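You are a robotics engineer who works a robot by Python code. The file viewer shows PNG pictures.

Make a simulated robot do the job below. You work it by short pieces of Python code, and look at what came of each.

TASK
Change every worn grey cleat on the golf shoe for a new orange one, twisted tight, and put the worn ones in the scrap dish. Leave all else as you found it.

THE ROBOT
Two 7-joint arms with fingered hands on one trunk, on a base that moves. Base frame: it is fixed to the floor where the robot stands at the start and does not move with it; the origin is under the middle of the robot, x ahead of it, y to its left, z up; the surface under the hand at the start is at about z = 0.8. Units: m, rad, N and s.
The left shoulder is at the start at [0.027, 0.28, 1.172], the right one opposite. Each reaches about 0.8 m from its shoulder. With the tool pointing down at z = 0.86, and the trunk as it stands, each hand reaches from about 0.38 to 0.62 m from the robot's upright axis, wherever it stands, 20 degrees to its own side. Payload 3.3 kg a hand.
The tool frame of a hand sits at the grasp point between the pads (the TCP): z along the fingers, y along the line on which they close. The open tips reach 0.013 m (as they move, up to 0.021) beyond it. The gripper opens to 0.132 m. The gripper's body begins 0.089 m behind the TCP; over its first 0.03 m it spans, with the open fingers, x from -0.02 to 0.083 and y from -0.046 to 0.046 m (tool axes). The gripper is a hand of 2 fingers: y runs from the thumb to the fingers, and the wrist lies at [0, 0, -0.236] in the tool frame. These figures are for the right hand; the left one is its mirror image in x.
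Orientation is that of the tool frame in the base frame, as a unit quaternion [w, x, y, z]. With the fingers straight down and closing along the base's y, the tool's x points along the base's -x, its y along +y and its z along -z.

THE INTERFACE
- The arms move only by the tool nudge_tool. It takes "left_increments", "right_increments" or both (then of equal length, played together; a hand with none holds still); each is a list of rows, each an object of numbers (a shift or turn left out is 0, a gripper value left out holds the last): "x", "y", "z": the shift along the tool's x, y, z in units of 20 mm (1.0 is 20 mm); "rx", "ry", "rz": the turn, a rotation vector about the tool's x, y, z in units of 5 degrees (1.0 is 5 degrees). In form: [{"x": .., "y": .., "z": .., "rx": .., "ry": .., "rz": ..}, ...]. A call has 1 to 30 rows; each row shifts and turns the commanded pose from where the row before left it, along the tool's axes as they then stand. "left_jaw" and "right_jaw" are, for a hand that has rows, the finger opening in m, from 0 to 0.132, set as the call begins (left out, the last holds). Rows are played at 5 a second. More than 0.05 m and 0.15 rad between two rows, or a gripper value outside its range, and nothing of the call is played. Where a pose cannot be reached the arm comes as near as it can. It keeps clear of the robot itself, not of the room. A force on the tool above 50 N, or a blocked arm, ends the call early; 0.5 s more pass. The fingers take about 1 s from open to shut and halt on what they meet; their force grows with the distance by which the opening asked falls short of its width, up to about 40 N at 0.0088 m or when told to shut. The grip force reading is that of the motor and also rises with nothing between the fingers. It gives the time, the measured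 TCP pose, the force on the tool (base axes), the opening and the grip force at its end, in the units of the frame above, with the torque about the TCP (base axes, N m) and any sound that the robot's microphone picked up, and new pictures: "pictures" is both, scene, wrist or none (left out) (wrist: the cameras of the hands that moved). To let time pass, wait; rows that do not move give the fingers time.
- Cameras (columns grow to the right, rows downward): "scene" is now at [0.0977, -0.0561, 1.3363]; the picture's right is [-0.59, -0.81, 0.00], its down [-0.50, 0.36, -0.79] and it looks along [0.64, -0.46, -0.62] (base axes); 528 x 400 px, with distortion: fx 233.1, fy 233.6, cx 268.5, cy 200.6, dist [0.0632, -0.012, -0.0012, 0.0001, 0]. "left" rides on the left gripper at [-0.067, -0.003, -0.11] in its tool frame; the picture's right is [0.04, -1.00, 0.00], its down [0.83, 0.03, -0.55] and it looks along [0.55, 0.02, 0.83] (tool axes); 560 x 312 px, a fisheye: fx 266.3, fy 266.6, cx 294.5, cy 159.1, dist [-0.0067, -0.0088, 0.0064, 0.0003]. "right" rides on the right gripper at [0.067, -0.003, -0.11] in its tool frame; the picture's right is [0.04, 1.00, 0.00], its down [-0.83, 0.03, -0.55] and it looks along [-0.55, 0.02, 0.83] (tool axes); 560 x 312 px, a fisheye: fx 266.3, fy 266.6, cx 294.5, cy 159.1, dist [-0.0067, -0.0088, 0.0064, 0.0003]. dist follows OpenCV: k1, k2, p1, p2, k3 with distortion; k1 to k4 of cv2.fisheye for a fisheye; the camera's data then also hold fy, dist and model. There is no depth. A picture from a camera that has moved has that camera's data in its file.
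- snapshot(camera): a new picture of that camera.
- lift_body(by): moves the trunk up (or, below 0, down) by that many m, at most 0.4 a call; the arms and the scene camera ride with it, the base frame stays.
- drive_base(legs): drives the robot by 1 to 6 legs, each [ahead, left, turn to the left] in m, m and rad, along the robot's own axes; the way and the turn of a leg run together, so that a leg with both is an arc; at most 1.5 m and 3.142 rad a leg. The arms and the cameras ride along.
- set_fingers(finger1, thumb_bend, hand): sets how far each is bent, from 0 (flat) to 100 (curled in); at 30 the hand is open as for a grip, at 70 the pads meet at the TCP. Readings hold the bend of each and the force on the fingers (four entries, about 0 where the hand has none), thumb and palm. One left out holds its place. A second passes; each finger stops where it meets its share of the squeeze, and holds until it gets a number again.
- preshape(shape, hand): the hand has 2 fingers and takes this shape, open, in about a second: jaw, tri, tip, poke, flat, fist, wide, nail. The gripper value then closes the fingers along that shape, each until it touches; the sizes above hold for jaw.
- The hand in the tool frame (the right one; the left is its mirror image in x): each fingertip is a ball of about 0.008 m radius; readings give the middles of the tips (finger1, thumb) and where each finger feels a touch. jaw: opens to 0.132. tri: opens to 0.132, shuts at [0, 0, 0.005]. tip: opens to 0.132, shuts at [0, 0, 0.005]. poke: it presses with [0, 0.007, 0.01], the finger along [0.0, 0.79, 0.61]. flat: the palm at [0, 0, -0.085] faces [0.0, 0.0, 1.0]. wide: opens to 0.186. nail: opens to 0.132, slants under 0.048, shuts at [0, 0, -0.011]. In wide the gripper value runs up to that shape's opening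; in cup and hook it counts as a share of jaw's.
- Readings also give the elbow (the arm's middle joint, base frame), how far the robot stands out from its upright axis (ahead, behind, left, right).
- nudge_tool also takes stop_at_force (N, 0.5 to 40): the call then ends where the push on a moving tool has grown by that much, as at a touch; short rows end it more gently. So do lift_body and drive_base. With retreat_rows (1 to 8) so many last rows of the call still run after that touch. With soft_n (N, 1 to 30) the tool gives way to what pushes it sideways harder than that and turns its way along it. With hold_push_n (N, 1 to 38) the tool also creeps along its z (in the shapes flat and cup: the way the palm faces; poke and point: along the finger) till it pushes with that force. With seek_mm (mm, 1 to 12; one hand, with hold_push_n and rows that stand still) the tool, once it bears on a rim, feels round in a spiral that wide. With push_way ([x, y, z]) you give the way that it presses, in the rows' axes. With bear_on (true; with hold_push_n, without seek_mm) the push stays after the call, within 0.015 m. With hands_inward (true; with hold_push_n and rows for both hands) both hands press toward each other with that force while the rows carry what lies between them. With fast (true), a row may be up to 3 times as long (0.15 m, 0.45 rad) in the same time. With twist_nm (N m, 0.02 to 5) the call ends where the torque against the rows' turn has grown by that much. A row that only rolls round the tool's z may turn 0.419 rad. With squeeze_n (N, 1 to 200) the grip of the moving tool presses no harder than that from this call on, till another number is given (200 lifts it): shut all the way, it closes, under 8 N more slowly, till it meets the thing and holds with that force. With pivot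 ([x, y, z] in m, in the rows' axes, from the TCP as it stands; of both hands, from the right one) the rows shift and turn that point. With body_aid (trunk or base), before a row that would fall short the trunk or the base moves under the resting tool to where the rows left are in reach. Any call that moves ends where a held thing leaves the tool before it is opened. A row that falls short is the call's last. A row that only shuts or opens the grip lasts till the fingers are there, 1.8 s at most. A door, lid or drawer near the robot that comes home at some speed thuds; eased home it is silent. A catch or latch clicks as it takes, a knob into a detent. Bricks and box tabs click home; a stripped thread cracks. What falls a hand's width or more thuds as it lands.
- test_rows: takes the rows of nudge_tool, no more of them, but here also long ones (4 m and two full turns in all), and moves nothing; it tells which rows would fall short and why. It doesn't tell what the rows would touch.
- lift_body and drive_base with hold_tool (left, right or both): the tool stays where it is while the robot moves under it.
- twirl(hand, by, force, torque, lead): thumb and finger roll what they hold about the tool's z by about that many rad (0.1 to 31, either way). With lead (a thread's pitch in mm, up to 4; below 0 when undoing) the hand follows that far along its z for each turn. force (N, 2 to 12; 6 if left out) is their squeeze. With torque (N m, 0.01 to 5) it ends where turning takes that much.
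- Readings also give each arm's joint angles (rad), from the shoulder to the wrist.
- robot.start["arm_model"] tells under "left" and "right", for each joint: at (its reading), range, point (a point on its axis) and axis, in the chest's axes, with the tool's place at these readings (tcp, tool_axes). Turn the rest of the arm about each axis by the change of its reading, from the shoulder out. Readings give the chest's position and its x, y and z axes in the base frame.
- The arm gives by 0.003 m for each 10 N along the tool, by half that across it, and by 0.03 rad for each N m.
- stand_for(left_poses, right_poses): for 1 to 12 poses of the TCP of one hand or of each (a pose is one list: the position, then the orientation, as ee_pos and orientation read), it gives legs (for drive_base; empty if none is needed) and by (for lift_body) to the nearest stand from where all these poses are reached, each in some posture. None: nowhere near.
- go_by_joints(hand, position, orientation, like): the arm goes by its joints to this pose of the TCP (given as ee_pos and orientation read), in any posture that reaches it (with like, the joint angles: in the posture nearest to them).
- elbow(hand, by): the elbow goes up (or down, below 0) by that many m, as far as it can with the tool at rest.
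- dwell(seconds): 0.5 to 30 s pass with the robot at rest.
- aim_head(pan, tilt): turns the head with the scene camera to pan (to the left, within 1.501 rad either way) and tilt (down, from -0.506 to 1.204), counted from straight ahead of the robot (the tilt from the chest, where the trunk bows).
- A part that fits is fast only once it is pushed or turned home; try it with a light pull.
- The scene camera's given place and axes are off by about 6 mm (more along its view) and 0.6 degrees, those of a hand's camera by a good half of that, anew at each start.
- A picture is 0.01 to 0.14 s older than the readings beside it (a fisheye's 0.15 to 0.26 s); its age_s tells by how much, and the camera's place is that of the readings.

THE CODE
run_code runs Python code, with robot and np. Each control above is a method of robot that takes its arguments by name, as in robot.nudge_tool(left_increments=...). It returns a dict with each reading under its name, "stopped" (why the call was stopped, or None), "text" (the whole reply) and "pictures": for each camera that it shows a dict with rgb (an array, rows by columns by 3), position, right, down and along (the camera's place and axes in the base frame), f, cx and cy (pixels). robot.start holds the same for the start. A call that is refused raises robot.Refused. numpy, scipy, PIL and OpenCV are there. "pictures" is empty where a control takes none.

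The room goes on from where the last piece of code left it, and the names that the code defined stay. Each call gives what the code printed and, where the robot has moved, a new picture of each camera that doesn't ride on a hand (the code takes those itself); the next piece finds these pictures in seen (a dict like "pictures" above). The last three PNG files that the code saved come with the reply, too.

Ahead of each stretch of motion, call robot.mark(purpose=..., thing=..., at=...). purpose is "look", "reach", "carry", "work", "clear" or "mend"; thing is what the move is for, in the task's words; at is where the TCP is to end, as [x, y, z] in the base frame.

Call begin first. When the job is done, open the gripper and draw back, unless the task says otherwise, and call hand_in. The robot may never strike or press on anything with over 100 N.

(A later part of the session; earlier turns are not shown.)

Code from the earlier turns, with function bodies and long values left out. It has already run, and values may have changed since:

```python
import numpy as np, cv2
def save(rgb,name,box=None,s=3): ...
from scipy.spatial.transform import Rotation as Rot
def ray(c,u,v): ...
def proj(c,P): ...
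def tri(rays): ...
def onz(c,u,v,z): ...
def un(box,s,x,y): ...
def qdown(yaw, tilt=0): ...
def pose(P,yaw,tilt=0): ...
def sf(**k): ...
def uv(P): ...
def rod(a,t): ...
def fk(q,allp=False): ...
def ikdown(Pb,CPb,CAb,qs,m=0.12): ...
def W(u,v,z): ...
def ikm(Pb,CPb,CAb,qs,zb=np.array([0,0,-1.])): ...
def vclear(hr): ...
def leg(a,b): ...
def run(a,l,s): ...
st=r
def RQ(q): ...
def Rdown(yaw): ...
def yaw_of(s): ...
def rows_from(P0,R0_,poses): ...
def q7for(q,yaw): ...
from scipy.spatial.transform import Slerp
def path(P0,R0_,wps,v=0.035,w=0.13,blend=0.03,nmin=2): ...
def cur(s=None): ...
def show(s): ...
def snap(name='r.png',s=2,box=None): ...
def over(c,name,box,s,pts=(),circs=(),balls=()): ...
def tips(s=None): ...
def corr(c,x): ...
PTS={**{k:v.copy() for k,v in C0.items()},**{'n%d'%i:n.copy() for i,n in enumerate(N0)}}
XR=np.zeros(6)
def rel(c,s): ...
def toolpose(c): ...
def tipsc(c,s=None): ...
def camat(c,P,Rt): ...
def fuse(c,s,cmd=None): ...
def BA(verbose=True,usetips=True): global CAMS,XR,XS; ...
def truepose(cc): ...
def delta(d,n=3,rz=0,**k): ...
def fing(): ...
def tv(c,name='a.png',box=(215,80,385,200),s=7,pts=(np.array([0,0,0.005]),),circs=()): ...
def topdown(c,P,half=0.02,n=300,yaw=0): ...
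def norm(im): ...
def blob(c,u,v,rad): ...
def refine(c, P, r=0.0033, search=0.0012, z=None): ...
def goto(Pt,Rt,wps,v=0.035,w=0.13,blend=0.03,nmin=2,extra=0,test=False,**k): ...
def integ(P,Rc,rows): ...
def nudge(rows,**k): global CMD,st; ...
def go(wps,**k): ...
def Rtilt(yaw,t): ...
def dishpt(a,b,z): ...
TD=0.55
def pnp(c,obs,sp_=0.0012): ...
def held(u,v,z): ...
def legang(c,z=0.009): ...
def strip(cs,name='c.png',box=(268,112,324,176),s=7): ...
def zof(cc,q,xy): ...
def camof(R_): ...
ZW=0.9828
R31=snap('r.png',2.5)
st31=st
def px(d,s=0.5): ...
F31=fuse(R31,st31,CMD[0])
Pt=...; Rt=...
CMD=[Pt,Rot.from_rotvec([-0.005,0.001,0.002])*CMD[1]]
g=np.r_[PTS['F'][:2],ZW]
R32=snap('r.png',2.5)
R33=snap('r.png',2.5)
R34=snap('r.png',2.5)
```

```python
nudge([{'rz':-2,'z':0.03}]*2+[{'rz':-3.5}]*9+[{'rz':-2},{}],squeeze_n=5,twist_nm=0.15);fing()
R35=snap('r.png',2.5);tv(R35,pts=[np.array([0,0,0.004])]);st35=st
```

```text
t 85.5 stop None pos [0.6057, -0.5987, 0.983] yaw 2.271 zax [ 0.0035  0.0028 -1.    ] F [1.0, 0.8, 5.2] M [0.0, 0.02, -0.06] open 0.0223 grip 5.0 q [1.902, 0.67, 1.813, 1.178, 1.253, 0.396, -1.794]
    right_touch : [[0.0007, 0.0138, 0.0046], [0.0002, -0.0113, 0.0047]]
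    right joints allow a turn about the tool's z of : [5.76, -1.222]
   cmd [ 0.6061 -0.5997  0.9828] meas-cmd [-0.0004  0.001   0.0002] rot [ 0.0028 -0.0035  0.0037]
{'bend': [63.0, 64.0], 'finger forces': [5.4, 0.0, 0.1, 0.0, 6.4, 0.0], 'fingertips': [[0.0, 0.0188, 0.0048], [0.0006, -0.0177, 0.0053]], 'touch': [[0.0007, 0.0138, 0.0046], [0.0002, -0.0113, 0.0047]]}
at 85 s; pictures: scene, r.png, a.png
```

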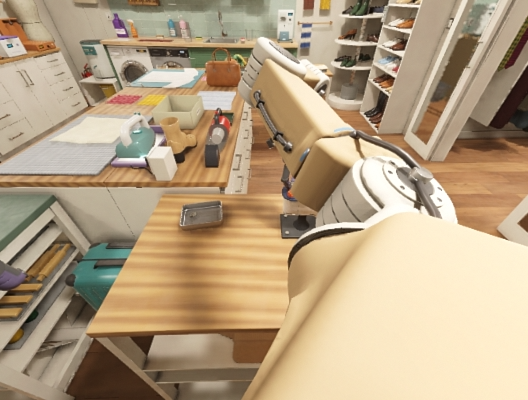

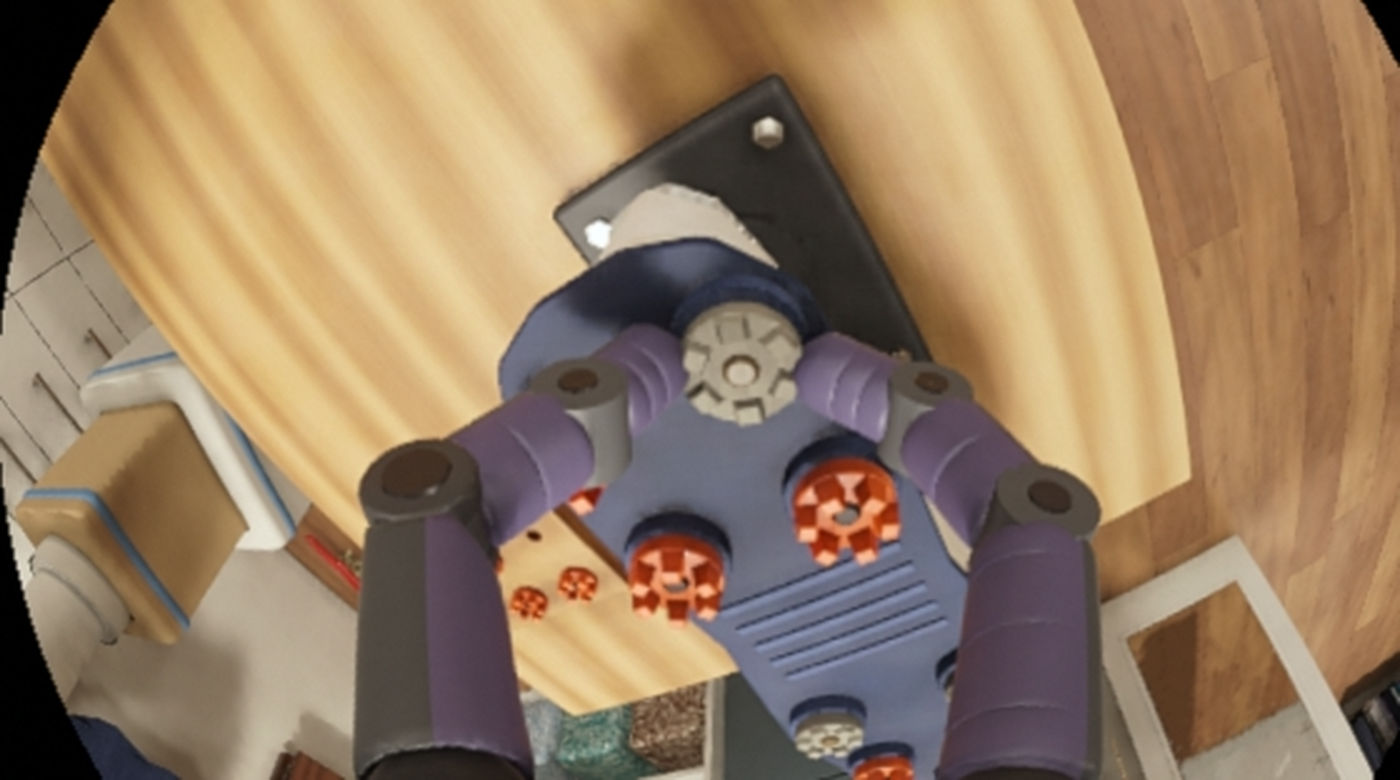

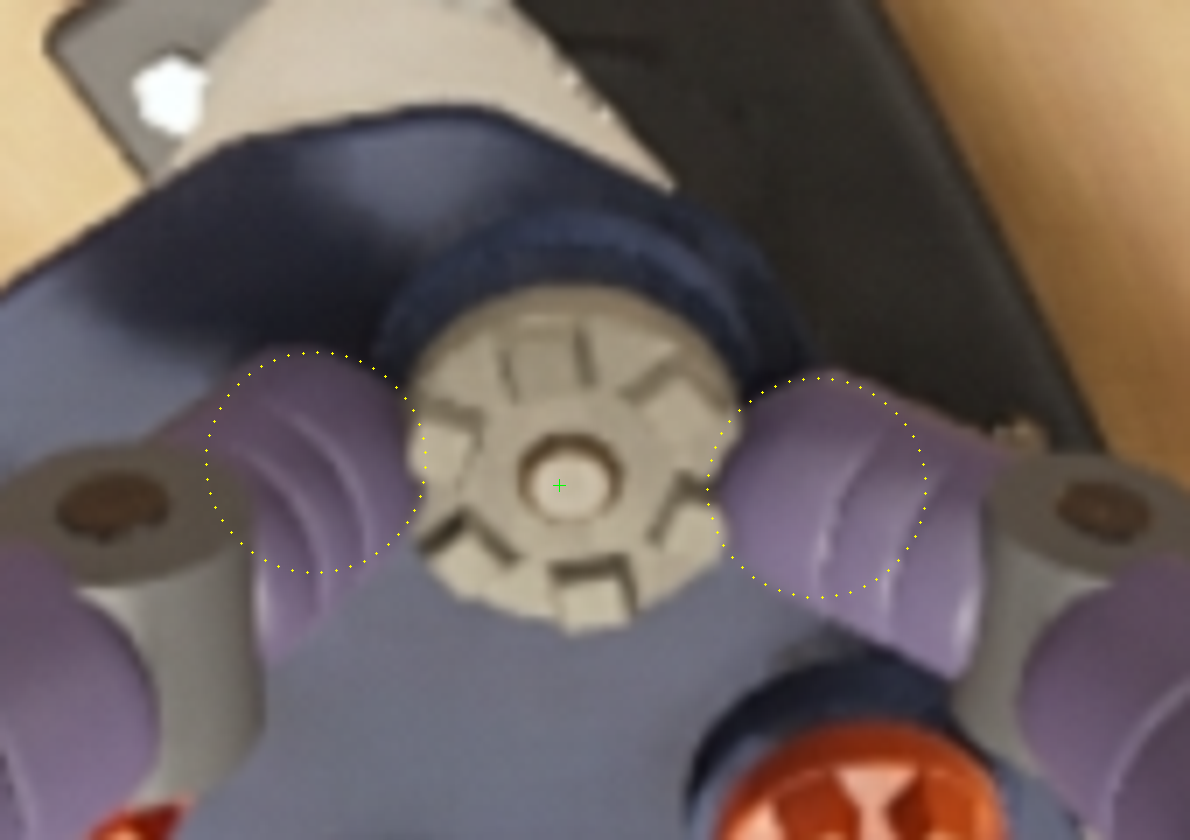

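```python
nudge([{'z':-0.05},{'z':-0.05}]+[{'z':-0.12}]*4,squeeze_n=16,stop_at_force=12);fing()
R36=snap('r.png',2.5);tv(R36,pts=[np.array([0,0,0.004])]);st36=st
```

```text
t 87.0 stop None pos [0.6072, -0.5993, 0.9935] yaw 2.268 zax [ 0.0053  0.0019 -1.    ] F [0.8, 1.3, 0.3] M [-0.02, 0.02, 0.0] open 0.0211 grip 15.7 q [1.969, 0.663, 1.826, 1.211, 1.203, 0.454, -1.833]
    right_touch : [[-0.0001, 0.0141, 0.0053], [-0.0003, -0.0111, 0.0058]]
    right joints allow a turn about the tool's z of : [5.76, -1.222]
   cmd [ 0.6061 -0.5997  0.9944] meas-cmd [ 0.0011  0.0004 -0.0009] rot [ 0.0019 -0.0053  0.0011]
{'bend': [64.0, 64.0], 'finger forces': [14.2, 0.1, 0.0, 0.1, 14.2, 0.0], 'fingertips': [[0.0001, 0.0186, 0.0052], [-0.0002, -0.0171, 0.0043]], 'touch': [[-0.0001, 0.0141, 0.0053], [-0.0003, -0.0111, 0.0058]]}
at 87 s; pictures: scene, r.png, a.png
```

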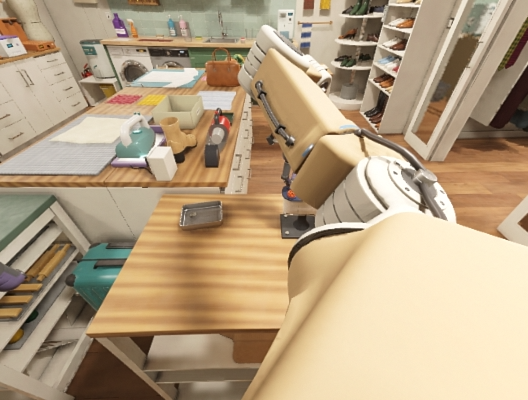

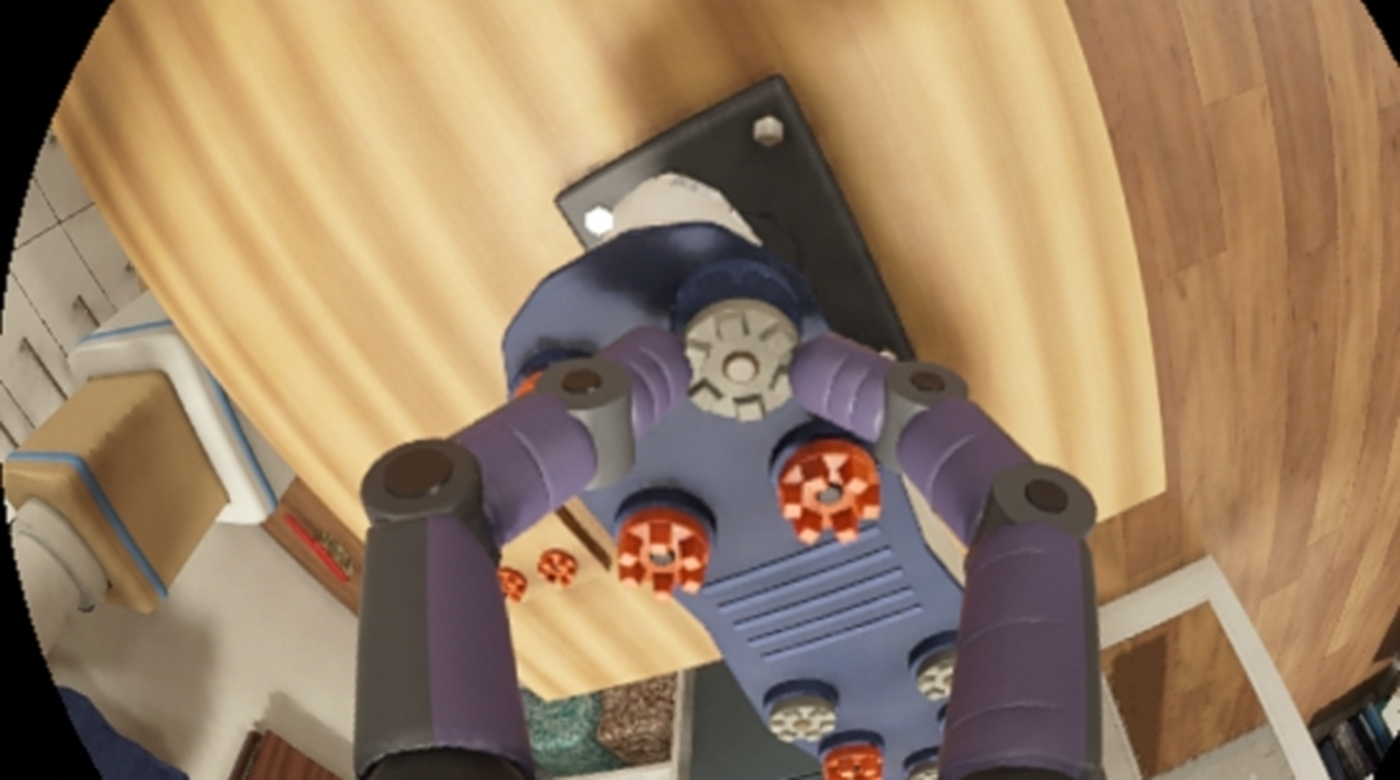

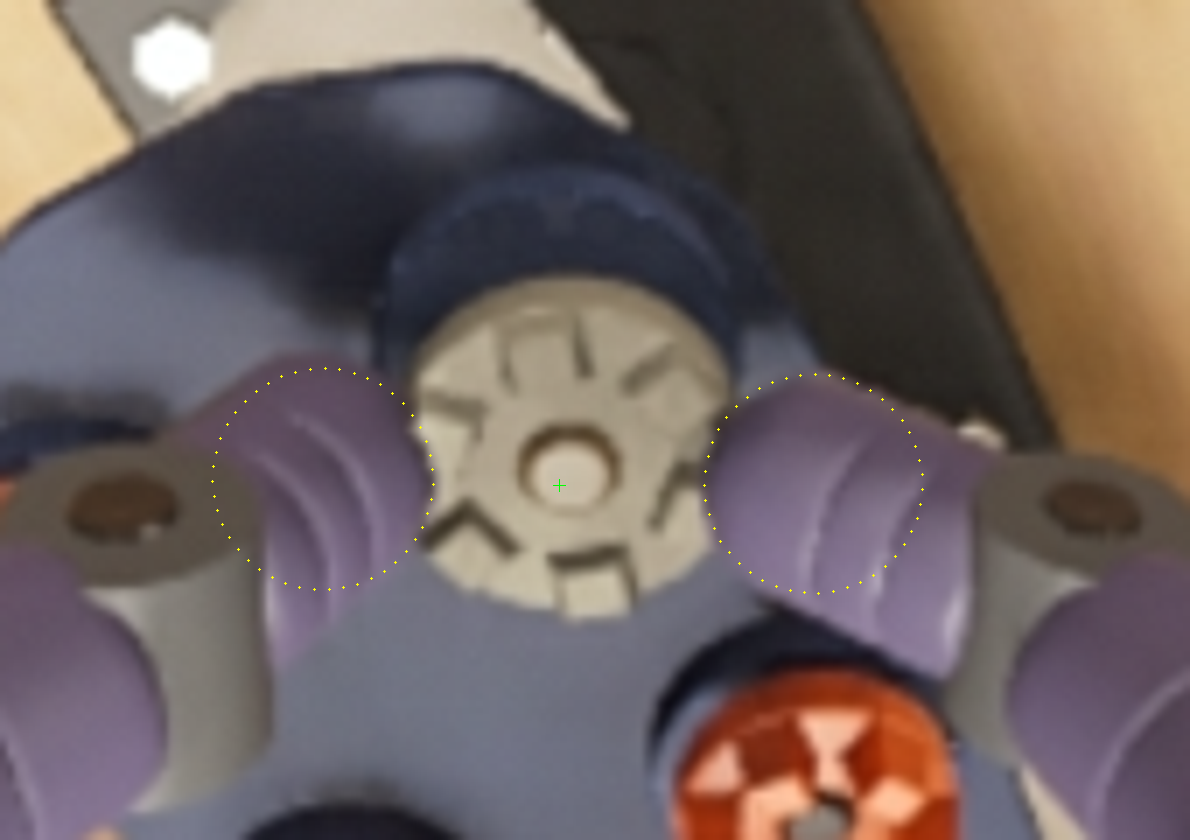

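```python
def to_dish(a,b,z=0.826):
    spot=dishpt(a,b,z)
    robot.mark(purpose='carry',thing='worn grey cleat',at=[float(x) for x in spot])
    u0=uv(CMD[0]);Rm=Slerp([0,1],Rot.concatenate([CMD[1],Rtilt(2.0,TD)]))((0.88-u0[0])/(1.08-u0[0]))
    go([(np.r_[CMD[0][:2],1.03],CMD[1]),(W(0.88,-0.33,1.02),Rm),(spot+[0,0,0.045],Rtilt(2.0,TD)),(spot,Rtilt(2.0,TD))],squeeze_n=11,blend=0.025)
    ok=st['stopped'] is None and st['right_opening']>0.015 and 'right_touch' in st
    if ok:
        robot.mark(purpose='clear',thing='worn grey cleat',at=[float(x) for x in spot+[0,0,0.06]])
        nudge([{}],right_jaw=0.036)
    return ok
def to_new(k,yaw,z=0.836):
    tg=PTS[k].copy();tg[2]=z
    robot.mark(purpose='reach',thing='new orange cleat',at=[float(x) for x in tg])
    Rm=Slerp([0,1],Rot.concatenate([CMD[1],Rdown(yaw)]))(0.6)
    go([(CMD[0]+[0,0,0.06],CMD[1]),(W(0.83,-0.16,0.895),Rm),(np.r_[tg[:2],0.875],Rdown(yaw)),(tg,Rdown(yaw))],extra=1,blend=0.025)
    c=snap('r.png',2.5);f=fuse(c,st,CMD[0])
    over(corr(f,XR),'a.png',(200,70,400,240),6,pts=[PTS['n%d'%i] for i in range(6)])
    return f
if to_dish(-0.004,-0.012):
    Rd=snap('b.png',2)
    Fn=to_new('n0',1.997)
```

```text
t 90.5 stop None pos [0.8966, -0.7455, 0.8247] yaw 2.004 zax [ 0.2204 -0.4703 -0.8545] F [0.3, -0.7, -0.7] M [0.0, 0.04, 0.03] open 0.0209 grip 10.5 q [1.257, 0.37, 2.154, 0.461, 0.646, -0.089, -0.668]
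    right_touch : [[0.0003, 0.0147, 0.0068], [0.0, -0.0107, 0.0066]]
    right joints allow a turn about the tool's z of : [4.014, -6.283]
   cmd [ 0.895  -0.7464  0.826 ] meas-cmd [ 0.0016  0.0009 -0.0013] rot [ 0.0048 -0.0012  0.0039]
t 91.7 stop None pos [0.8961, -0.7455, 0.8248] yaw 2.004 zax [ 0.2208 -0.4726 -0.8531] F [0.2, 0.9, -0.4] M [0.03, -0.03, -0.02] open 0.0363 grip 0.0 q [1.258, 0.368, 2.152, 0.468, 0.646, -0.093, -0.67]
    left_mean force : [-0.21, -0.21, 0.13]
    right_mean force : [0.32, 0.32, -0.08]
    right joints allow a turn about the tool's z of : [4.014, -6.283]
   cmd [ 0.895  -0.7464  0.826 ] meas-cmd [ 0.0011  0.0009 -0.0012] rot [ 0.0021 -0.0018  0.0037]
t 96.2 stop None pos [0.5212, -0.3334, 0.8357] yaw 1.998 zax [ 0.0017 -0.0011 -1.    ] F [-0.6, 0.2, 0.3] M [0.04, 0.01, -0.01] open 0.0361 grip 0.1 q [1.45, 0.951, 2.231, 1.991, 1.087, -0.291, -2.539]
    right joints allow a turn about the tool's z of : [5.76, -0.524]
   cmd [ 0.5245 -0.3329  0.836 ] meas-cmd [-0.0033 -0.0005 -0.0003] rot [-0.0011 -0.0017  0.0013]
at 96 s; pictures: scene, b.png, r.png, a.png
```

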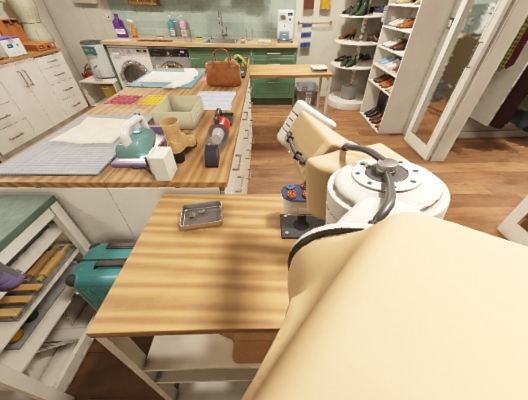

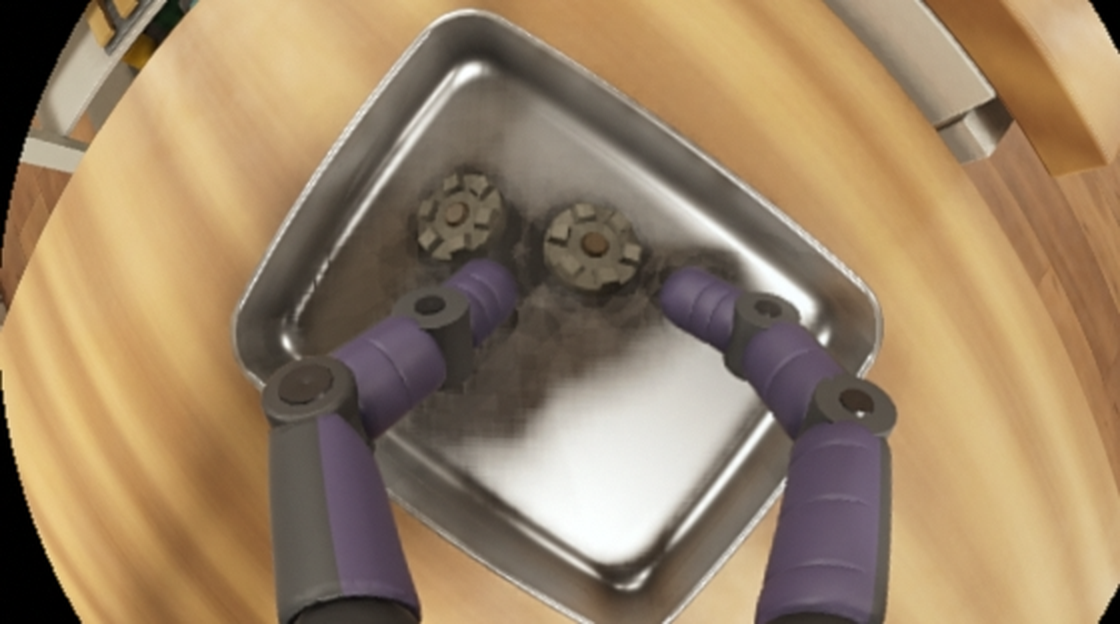

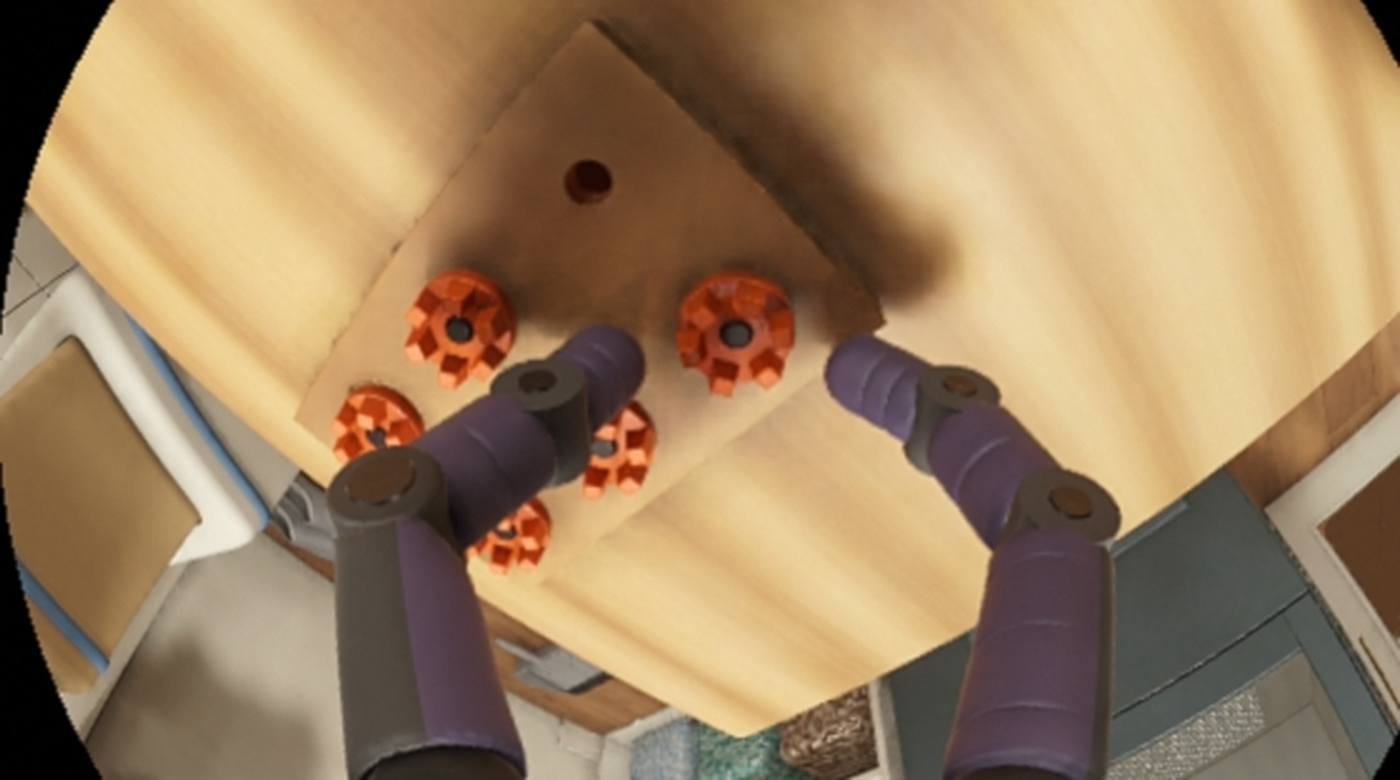

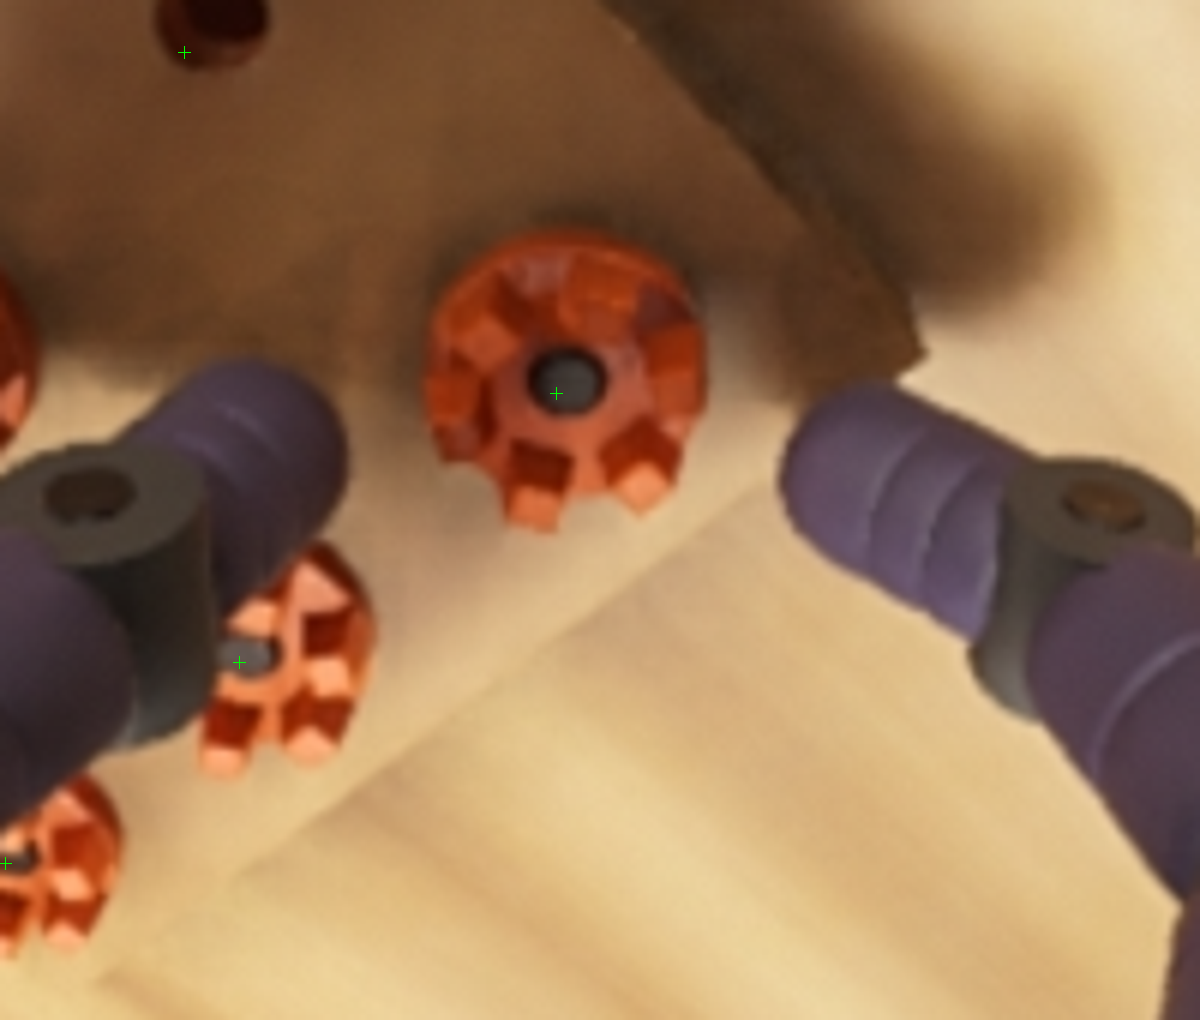

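```python
def grab_new(f,k,obs,yaw):
    global CMD
    Pt,Rt,cc=pnp(f,obs);print(Pt,Pt-CMD[0],Rt.apply([0,0,1]))
    g=PTS[k]+[0,0,0.0087]-(Pt-CMD[0])
    robot.mark(purpose='reach',thing='new orange cleat',at=[float(x) for x in g])
    go([(g,Rdown(yaw))],nmin=2)
    nudge([{},{}],right_jaw=0.0,squeeze_n=18);fing()
    c=snap('r.png',2.5);tv(c,'b.png',pts=[np.array([0,0,0.009])])
    return 0.017<st['right_opening']<0.026
def to_socket(S,yaw,z=1.0):
    hv=np.r_[S[:2],z];s_=uv(hv);u0=uv(CMD[0])
    robot.mark(purpose='carry',thing='new orange cleat',at=[float(x) for x in hv])
    nudge([{'z':-0.25},{'z':-0.6}],stop_at_force=10) if False else None
    sl=Slerp([0,1],Rot.concatenate([CMD[1],Rdown(yaw)]))
    go([(CMD[0]+[0,0,0.05],CMD[1]),(W(0.8*u0[0]+0.2*s_[0],min(u0[1],-0.12)-0.02,0.99),sl(0.4)),(W(0.4*u0[0]+0.6*s_[0],-0.24,1.035),sl(0.8)),(np.r_[S[:2],1.03],Rdown(yaw)),(hv,Rdown(yaw))],extra=1,blend=0.02)
    c=snap('r.png',2.5);f=fuse(c,st,CMD[0])
    over(corr(f,XR),'a.png',(215,80,385,200),7,circs=[(np.r_[S[:2],0.9708],0.015),(np.r_[S[:2],0.9652],0.015)],pts=[np.r_[S[:2],0.9708]])
    return f
ob=[(PTS['n0'],np.array(un((200,70),6,567,383)),0.25)]+px({'n4':(459,329),'n5':(377,436),'n1':(603,447),'n2':(506,533)},0.6)
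if grab_new(Fn,'n0',ob,1.997):
    Fs=to_socket(PTS['F'],2.45)
```

```text
pnp res [ 0.1 -0.4 -0.1  1.3  0.4  1.1  0.  -0.  -0.9 -1.1]
[ 0.5235 -0.3314  0.836 ] [-0.001   0.0015  0.    ] [ 0.0025 -0.001  -1.    ]
t 97.0 stop None pos [0.523, -0.3342, 0.828] yaw 1.998 zax [-0.0011 -0.0017 -1.    ] F [0.3, 0.2, 4.9] M [0.03, 0.0, -0.01] open 0.0369 grip 0.1 q [1.433, 0.953, 2.269, 1.97, 1.059, -0.3, -2.52]
    right_touch : [[0.0007, 0.0245, 0.0138], [0.0, -0.0293, 0.0131]]
    right joints allow a turn about the tool's z of : [5.76, -0.524]
   cmd [ 0.5254 -0.3344  0.8273] meas-cmd [-0.0024  0.0002  0.0007] rot [-0.0017  0.0011  0.0013]
t 97.9 stop None pos [0.5243, -0.3323, 0.8284] yaw 1.998 zax [ 0.0028  0.0006 -1.    ] F [1.2, 1.1, 7.2] M [0.06, -0.13, -0.03] open 0.0226 grip 2.9 q [1.433, 0.956, 2.269, 1.967, 1.063, -0.291, -2.52]
    left_mean force : [-0.11, 0.16, 0.0]
    right_mean force : [1.04, 0.11, 5.49]
    right_touch : [[0.0003, 0.0149, 0.0091], [0.0001, -0.0212, 0.0141]]
    right joints allow a turn about the tool's z of : [5.76, -0.524]
   cmd [ 0.5254 -0.3344  0.8273] meas-cmd [-0.0011  0.0021  0.0011] rot [ 0.0006 -0.0028  0.0013]
{'bend': [63.0, 64.0], 'finger forces': [1.1, 0.0, 0.1, 0.0, 7.3, 0.1], 'fingertips': [[0.0, 0.0202, 0.0046], [-0.0005, -0.0198, 0.0047]], 'touch': [[0.0003, 0.0149, 0.0091], [0.0001, -0.0212, 0.0141]]}
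t 101.9 stop None pos [0.6063, -0.598, 0.9984] yaw 2.452 zax [ 0.  0. -1.] F [0.4, -0.2, -0.2] M [-0.03, 0.0, -0.01] open 0.0203 grip 18.1 q [2.058, 0.66, 1.874, 1.265, 1.089, 0.527, -2.096]
    right_touch : [[0.0, 0.0135, 0.0046], [0.0, -0.0112, 0.0048]]
    right joints allow a turn about the tool's z of : [5.934, -1.047]
   cmd [ 0.6061 -0.5997  1.    ] meas-cmd [ 0.0002  0.0017 -0.0016] rot [-0.     -0.      0.0019]
at 102 s; pictures: scene, b.png, r.png, a.png
```

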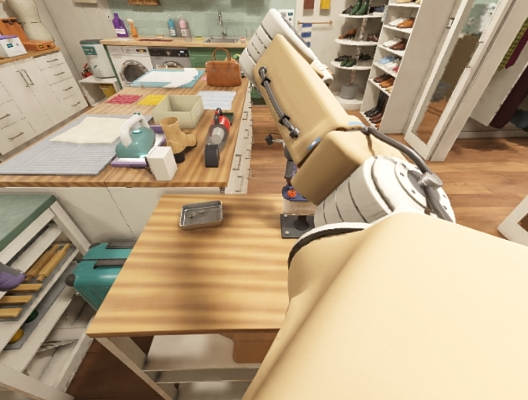

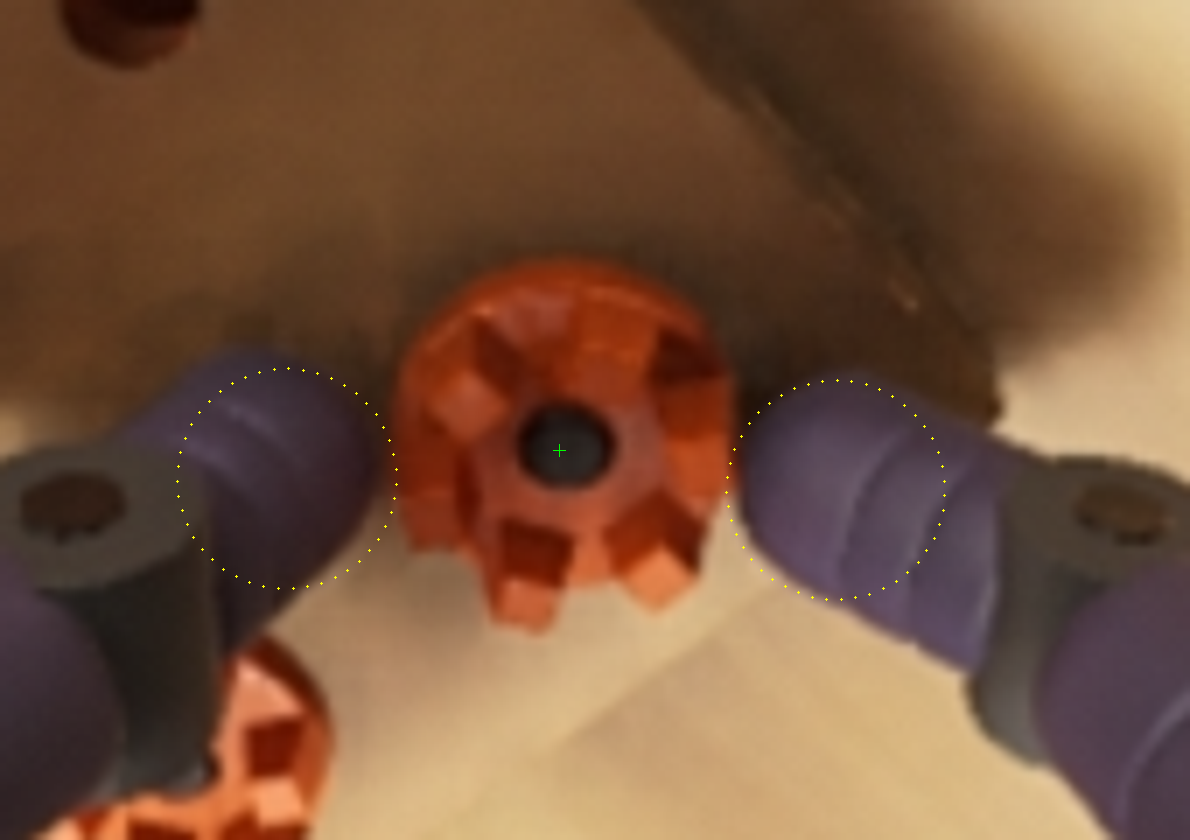

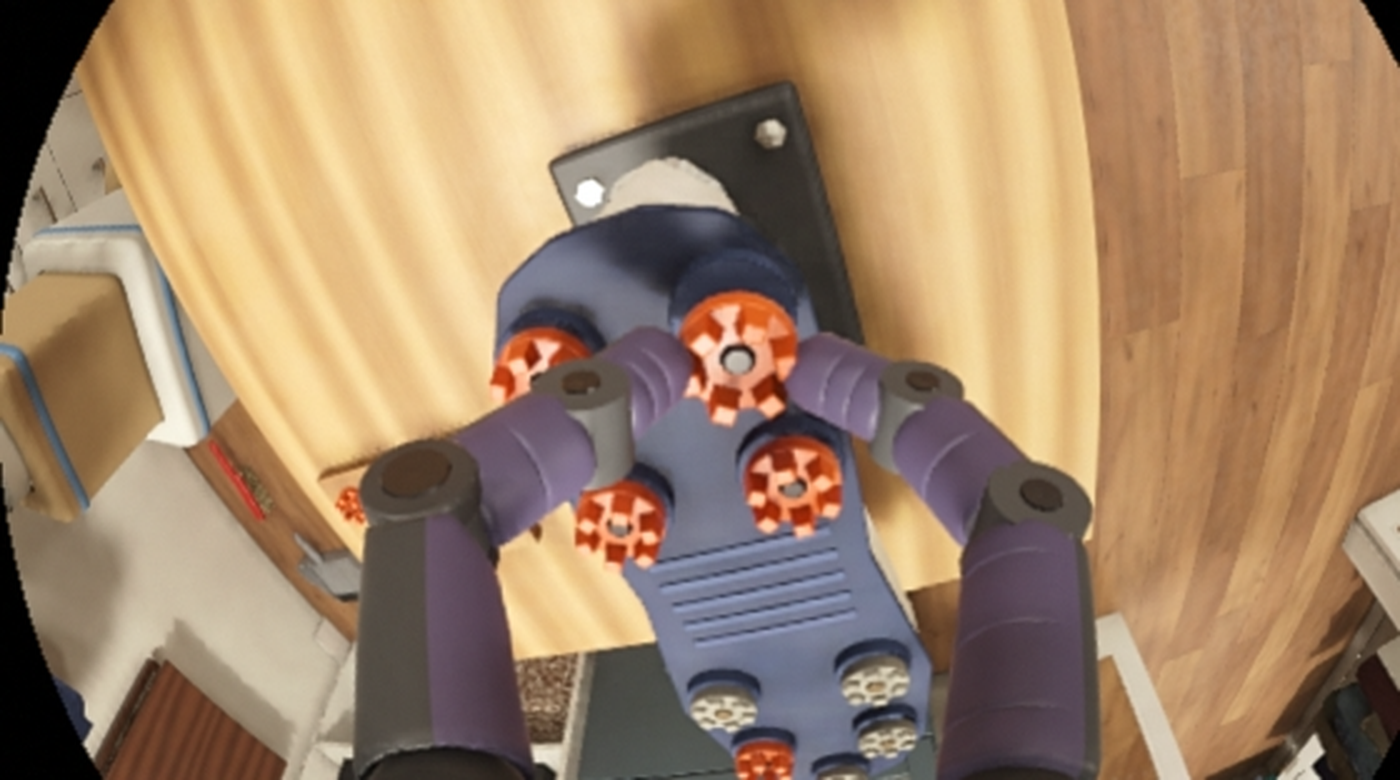

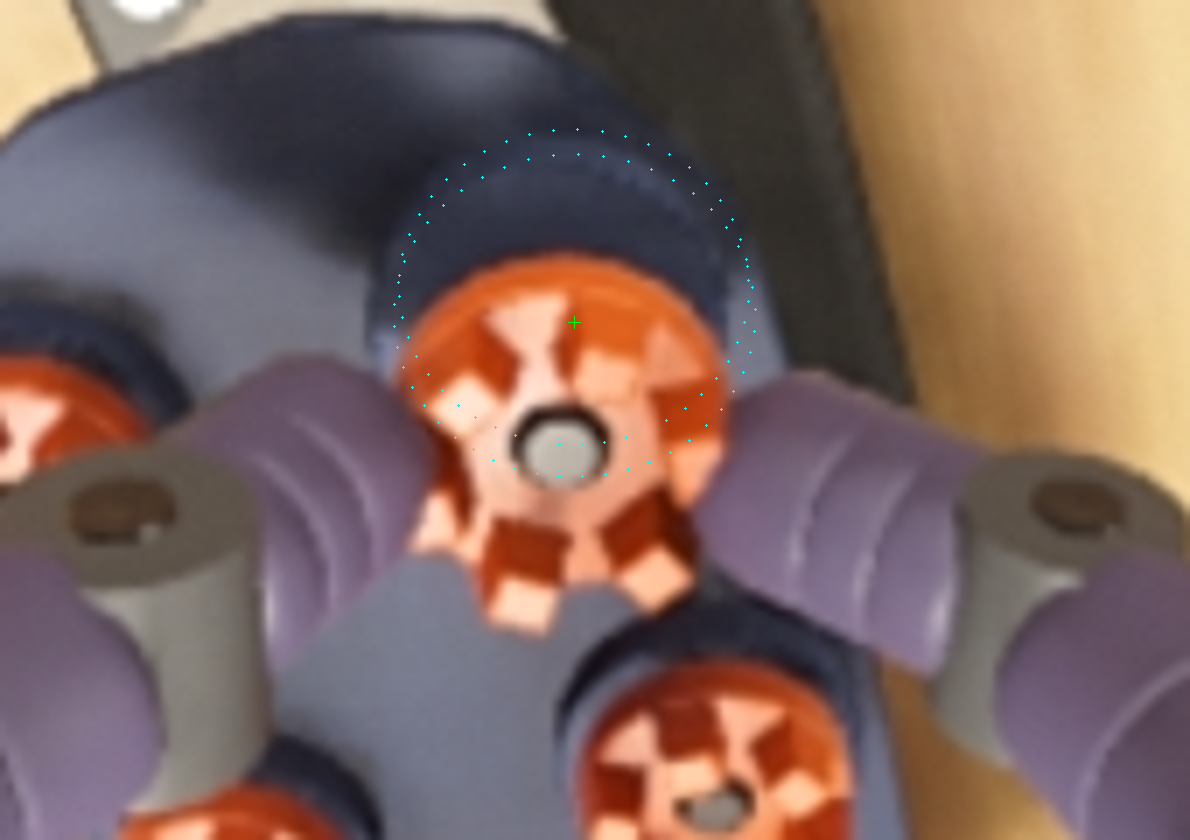

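```python
ob=px({'E':(619,524),'o2':(793,488),'D':(723,709),'C':(876,686),'B':(887,741)},0.5)
Pt,Rt,cc=pnp(Fs,ob,0.002);print(Pt,Pt-CMD[0],Rt.apply([0,0,1]),cur()[0],toolpose(Fs)[0])
S=PTS['F']
over(cc,'a.png',(215,80,385,230),7,circs=[(np.r_[S[:2],0.9708],0.015),(np.r_[S[:2],0.9652],0.015)]+[(np.r_[PTS['o2'][:2],0.9708],0.015)],pts=[np.r_[S[:2],0.9708],PTS['E'],PTS['o2'],PTS['o3']])
```

```text
pnp res [ 1.   1.   0.  -2.1  0.5  2.7 -1.1 -0.9 -0.7 -0. ]
[ 0.6057 -0.5999  0.9993] [-0.0004 -0.0002 -0.0007] [ 0.0003  0.0002 -1.    ] [ 0.6063 -0.598   0.9984] [ 0.6062 -0.5981  0.9991]
at 102 s; pictures: a.png
```

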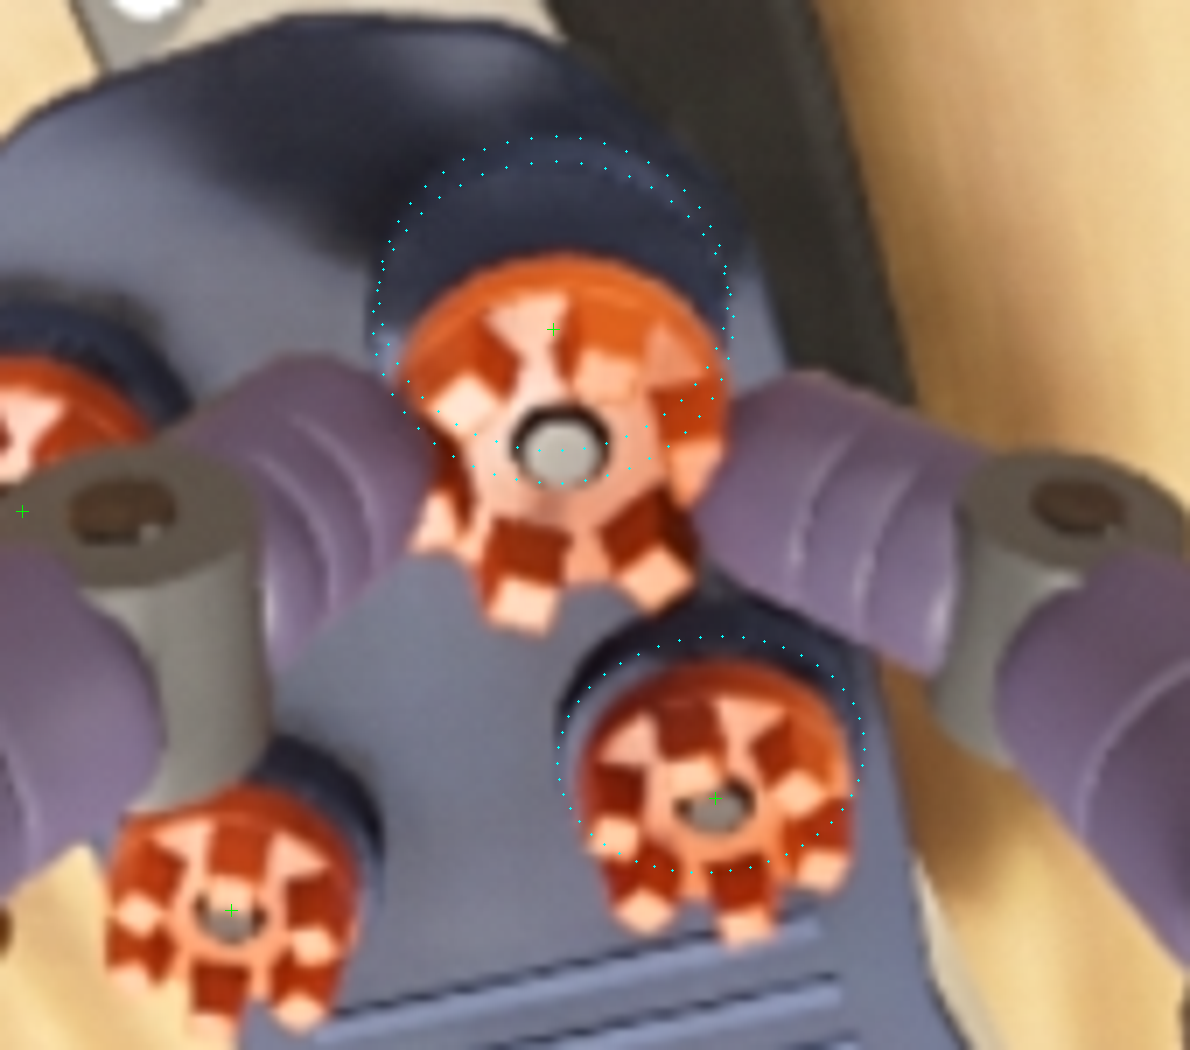

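```python
def insert(Pt,Rt,S,uvheld,dy=0.0):
    global CMD
    h=held(*un((215,80),7,*uvheld),0.009)
    now=Pt+Rt.apply(h+[0,0,0.008]);d=np.r_[S[:2]-now[:2],0]+Rt.apply([0,dy,0]);print('held',h,'corr',d)
    g=CMD[0]+d;g[2]=CMD[0][2]+(0.9925-Pt[2]);dz=CMD[0][2]-Pt[2]
    robot.mark(purpose='carry',thing='new orange cleat',at=[float(g[0]),float(g[1]),0.9875])
    rows=rows_from(*CMD,[(g,CMD[1])])+[{'z':0.15},{'z':0.15}]
    nudge(rows,stop_at_force=4)
    if st['stopped']: CMD[0][2]=st['right_ee_pos'][2]+dz
    return h
def screw(h):
    global CMD
    robot.mark(purpose='work',thing='new orange cleat',at=[float(CMD[0][0]),float(CMD[0][1]),0.9855])
    y0=yaw_of(st)
    nudge([{'rz':1.5}]+[{'rz':3}]*14+[{'rz':1.5}]*12,hold_push_n=3,twist_nm=0.11,pivot=[0,float(h[1])*0.6,0])
    print('turned',np.degrees((y0-yaw_of(st))%(2*np.pi)))
    CMD=list(cur())
def tighten():
    nudge([{'rz':0.7}]*4+[{}],squeeze_n=25,twist_nm=0.45)
    c=snap('r.png',2.5);tv(c,pts=[np.array([0,0,0.009])]);fing();return c
h=insert(Pt,Rt,PTS['F'],(560,451),dy=-0.0002)
c=snap('r.png',2.5);tv(c,'b.png',pts=[np.array([0,0,0.009])])
if st['right_ee_pos'][2]<0.990:
    screw(h)
    c1=snap('r.png',2.5);tv(c1,pts=[np.array([0,0,0.009])])
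```

```text
held [-0.0001  0.0001  0.009 ] corr [0.0006 0.0004 0.    ]
t 102.8 stop None pos [0.6056, -0.599, 0.9872] yaw 2.456 zax [ 0.0019 -0.0007 -1.    ] F [0.0, 0.1, 2.9] M [-0.02, 0.02, -0.05] open 0.0203 grip 18.2 q [2.025, 0.667, 1.897, 1.262, 1.079, 0.504, -2.098]
    right_touch : [[0.0001, 0.0128, 0.0043], [-0.0003, -0.0112, 0.0049]]
    right joints allow a turn about the tool's z of : [5.934, -1.047]
   cmd [ 0.6067 -0.5993  0.9872] meas-cmd [-0.0011  0.0003 -0.    ] rot [-0.0007 -0.0019  0.0064]
t 107.8 stop stopped in row 22 (right hand): the torque grew by the amount asked; the commanded pose is now the measured one pos [0.6058, -0.5994, 0.986] yaw -2.127 zax [ 0.0019 -0.0035 -1.    ] F [-0.8, -4.0, 2.1] M [0.01, 0.01, 0.02] open 0.0204 grip 18.2 q [2.613, 0.902, 2.468, 1.417, -0.274, 0.702, 1.677]
    right_touch : [[-0.0003, 0.0121, 0.0046], [0.0002, -0.0119, 0.0046]]
    right joints allow a turn about the tool's z of : [1.396, -5.585]
    stopped in row 22 (right hand) : the torque grew by the amount asked; the commanded pose is now the measured one
   cmd [ 0.6067 -0.5993  0.9872] meas-cmd [-0.0009 -0.0001 -0.0012] rot [-0.0041 -0.0005  0.7903]
turned 262.5847099681374
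at 108 s; pictures: scene, b.png, r.png, a.png
```

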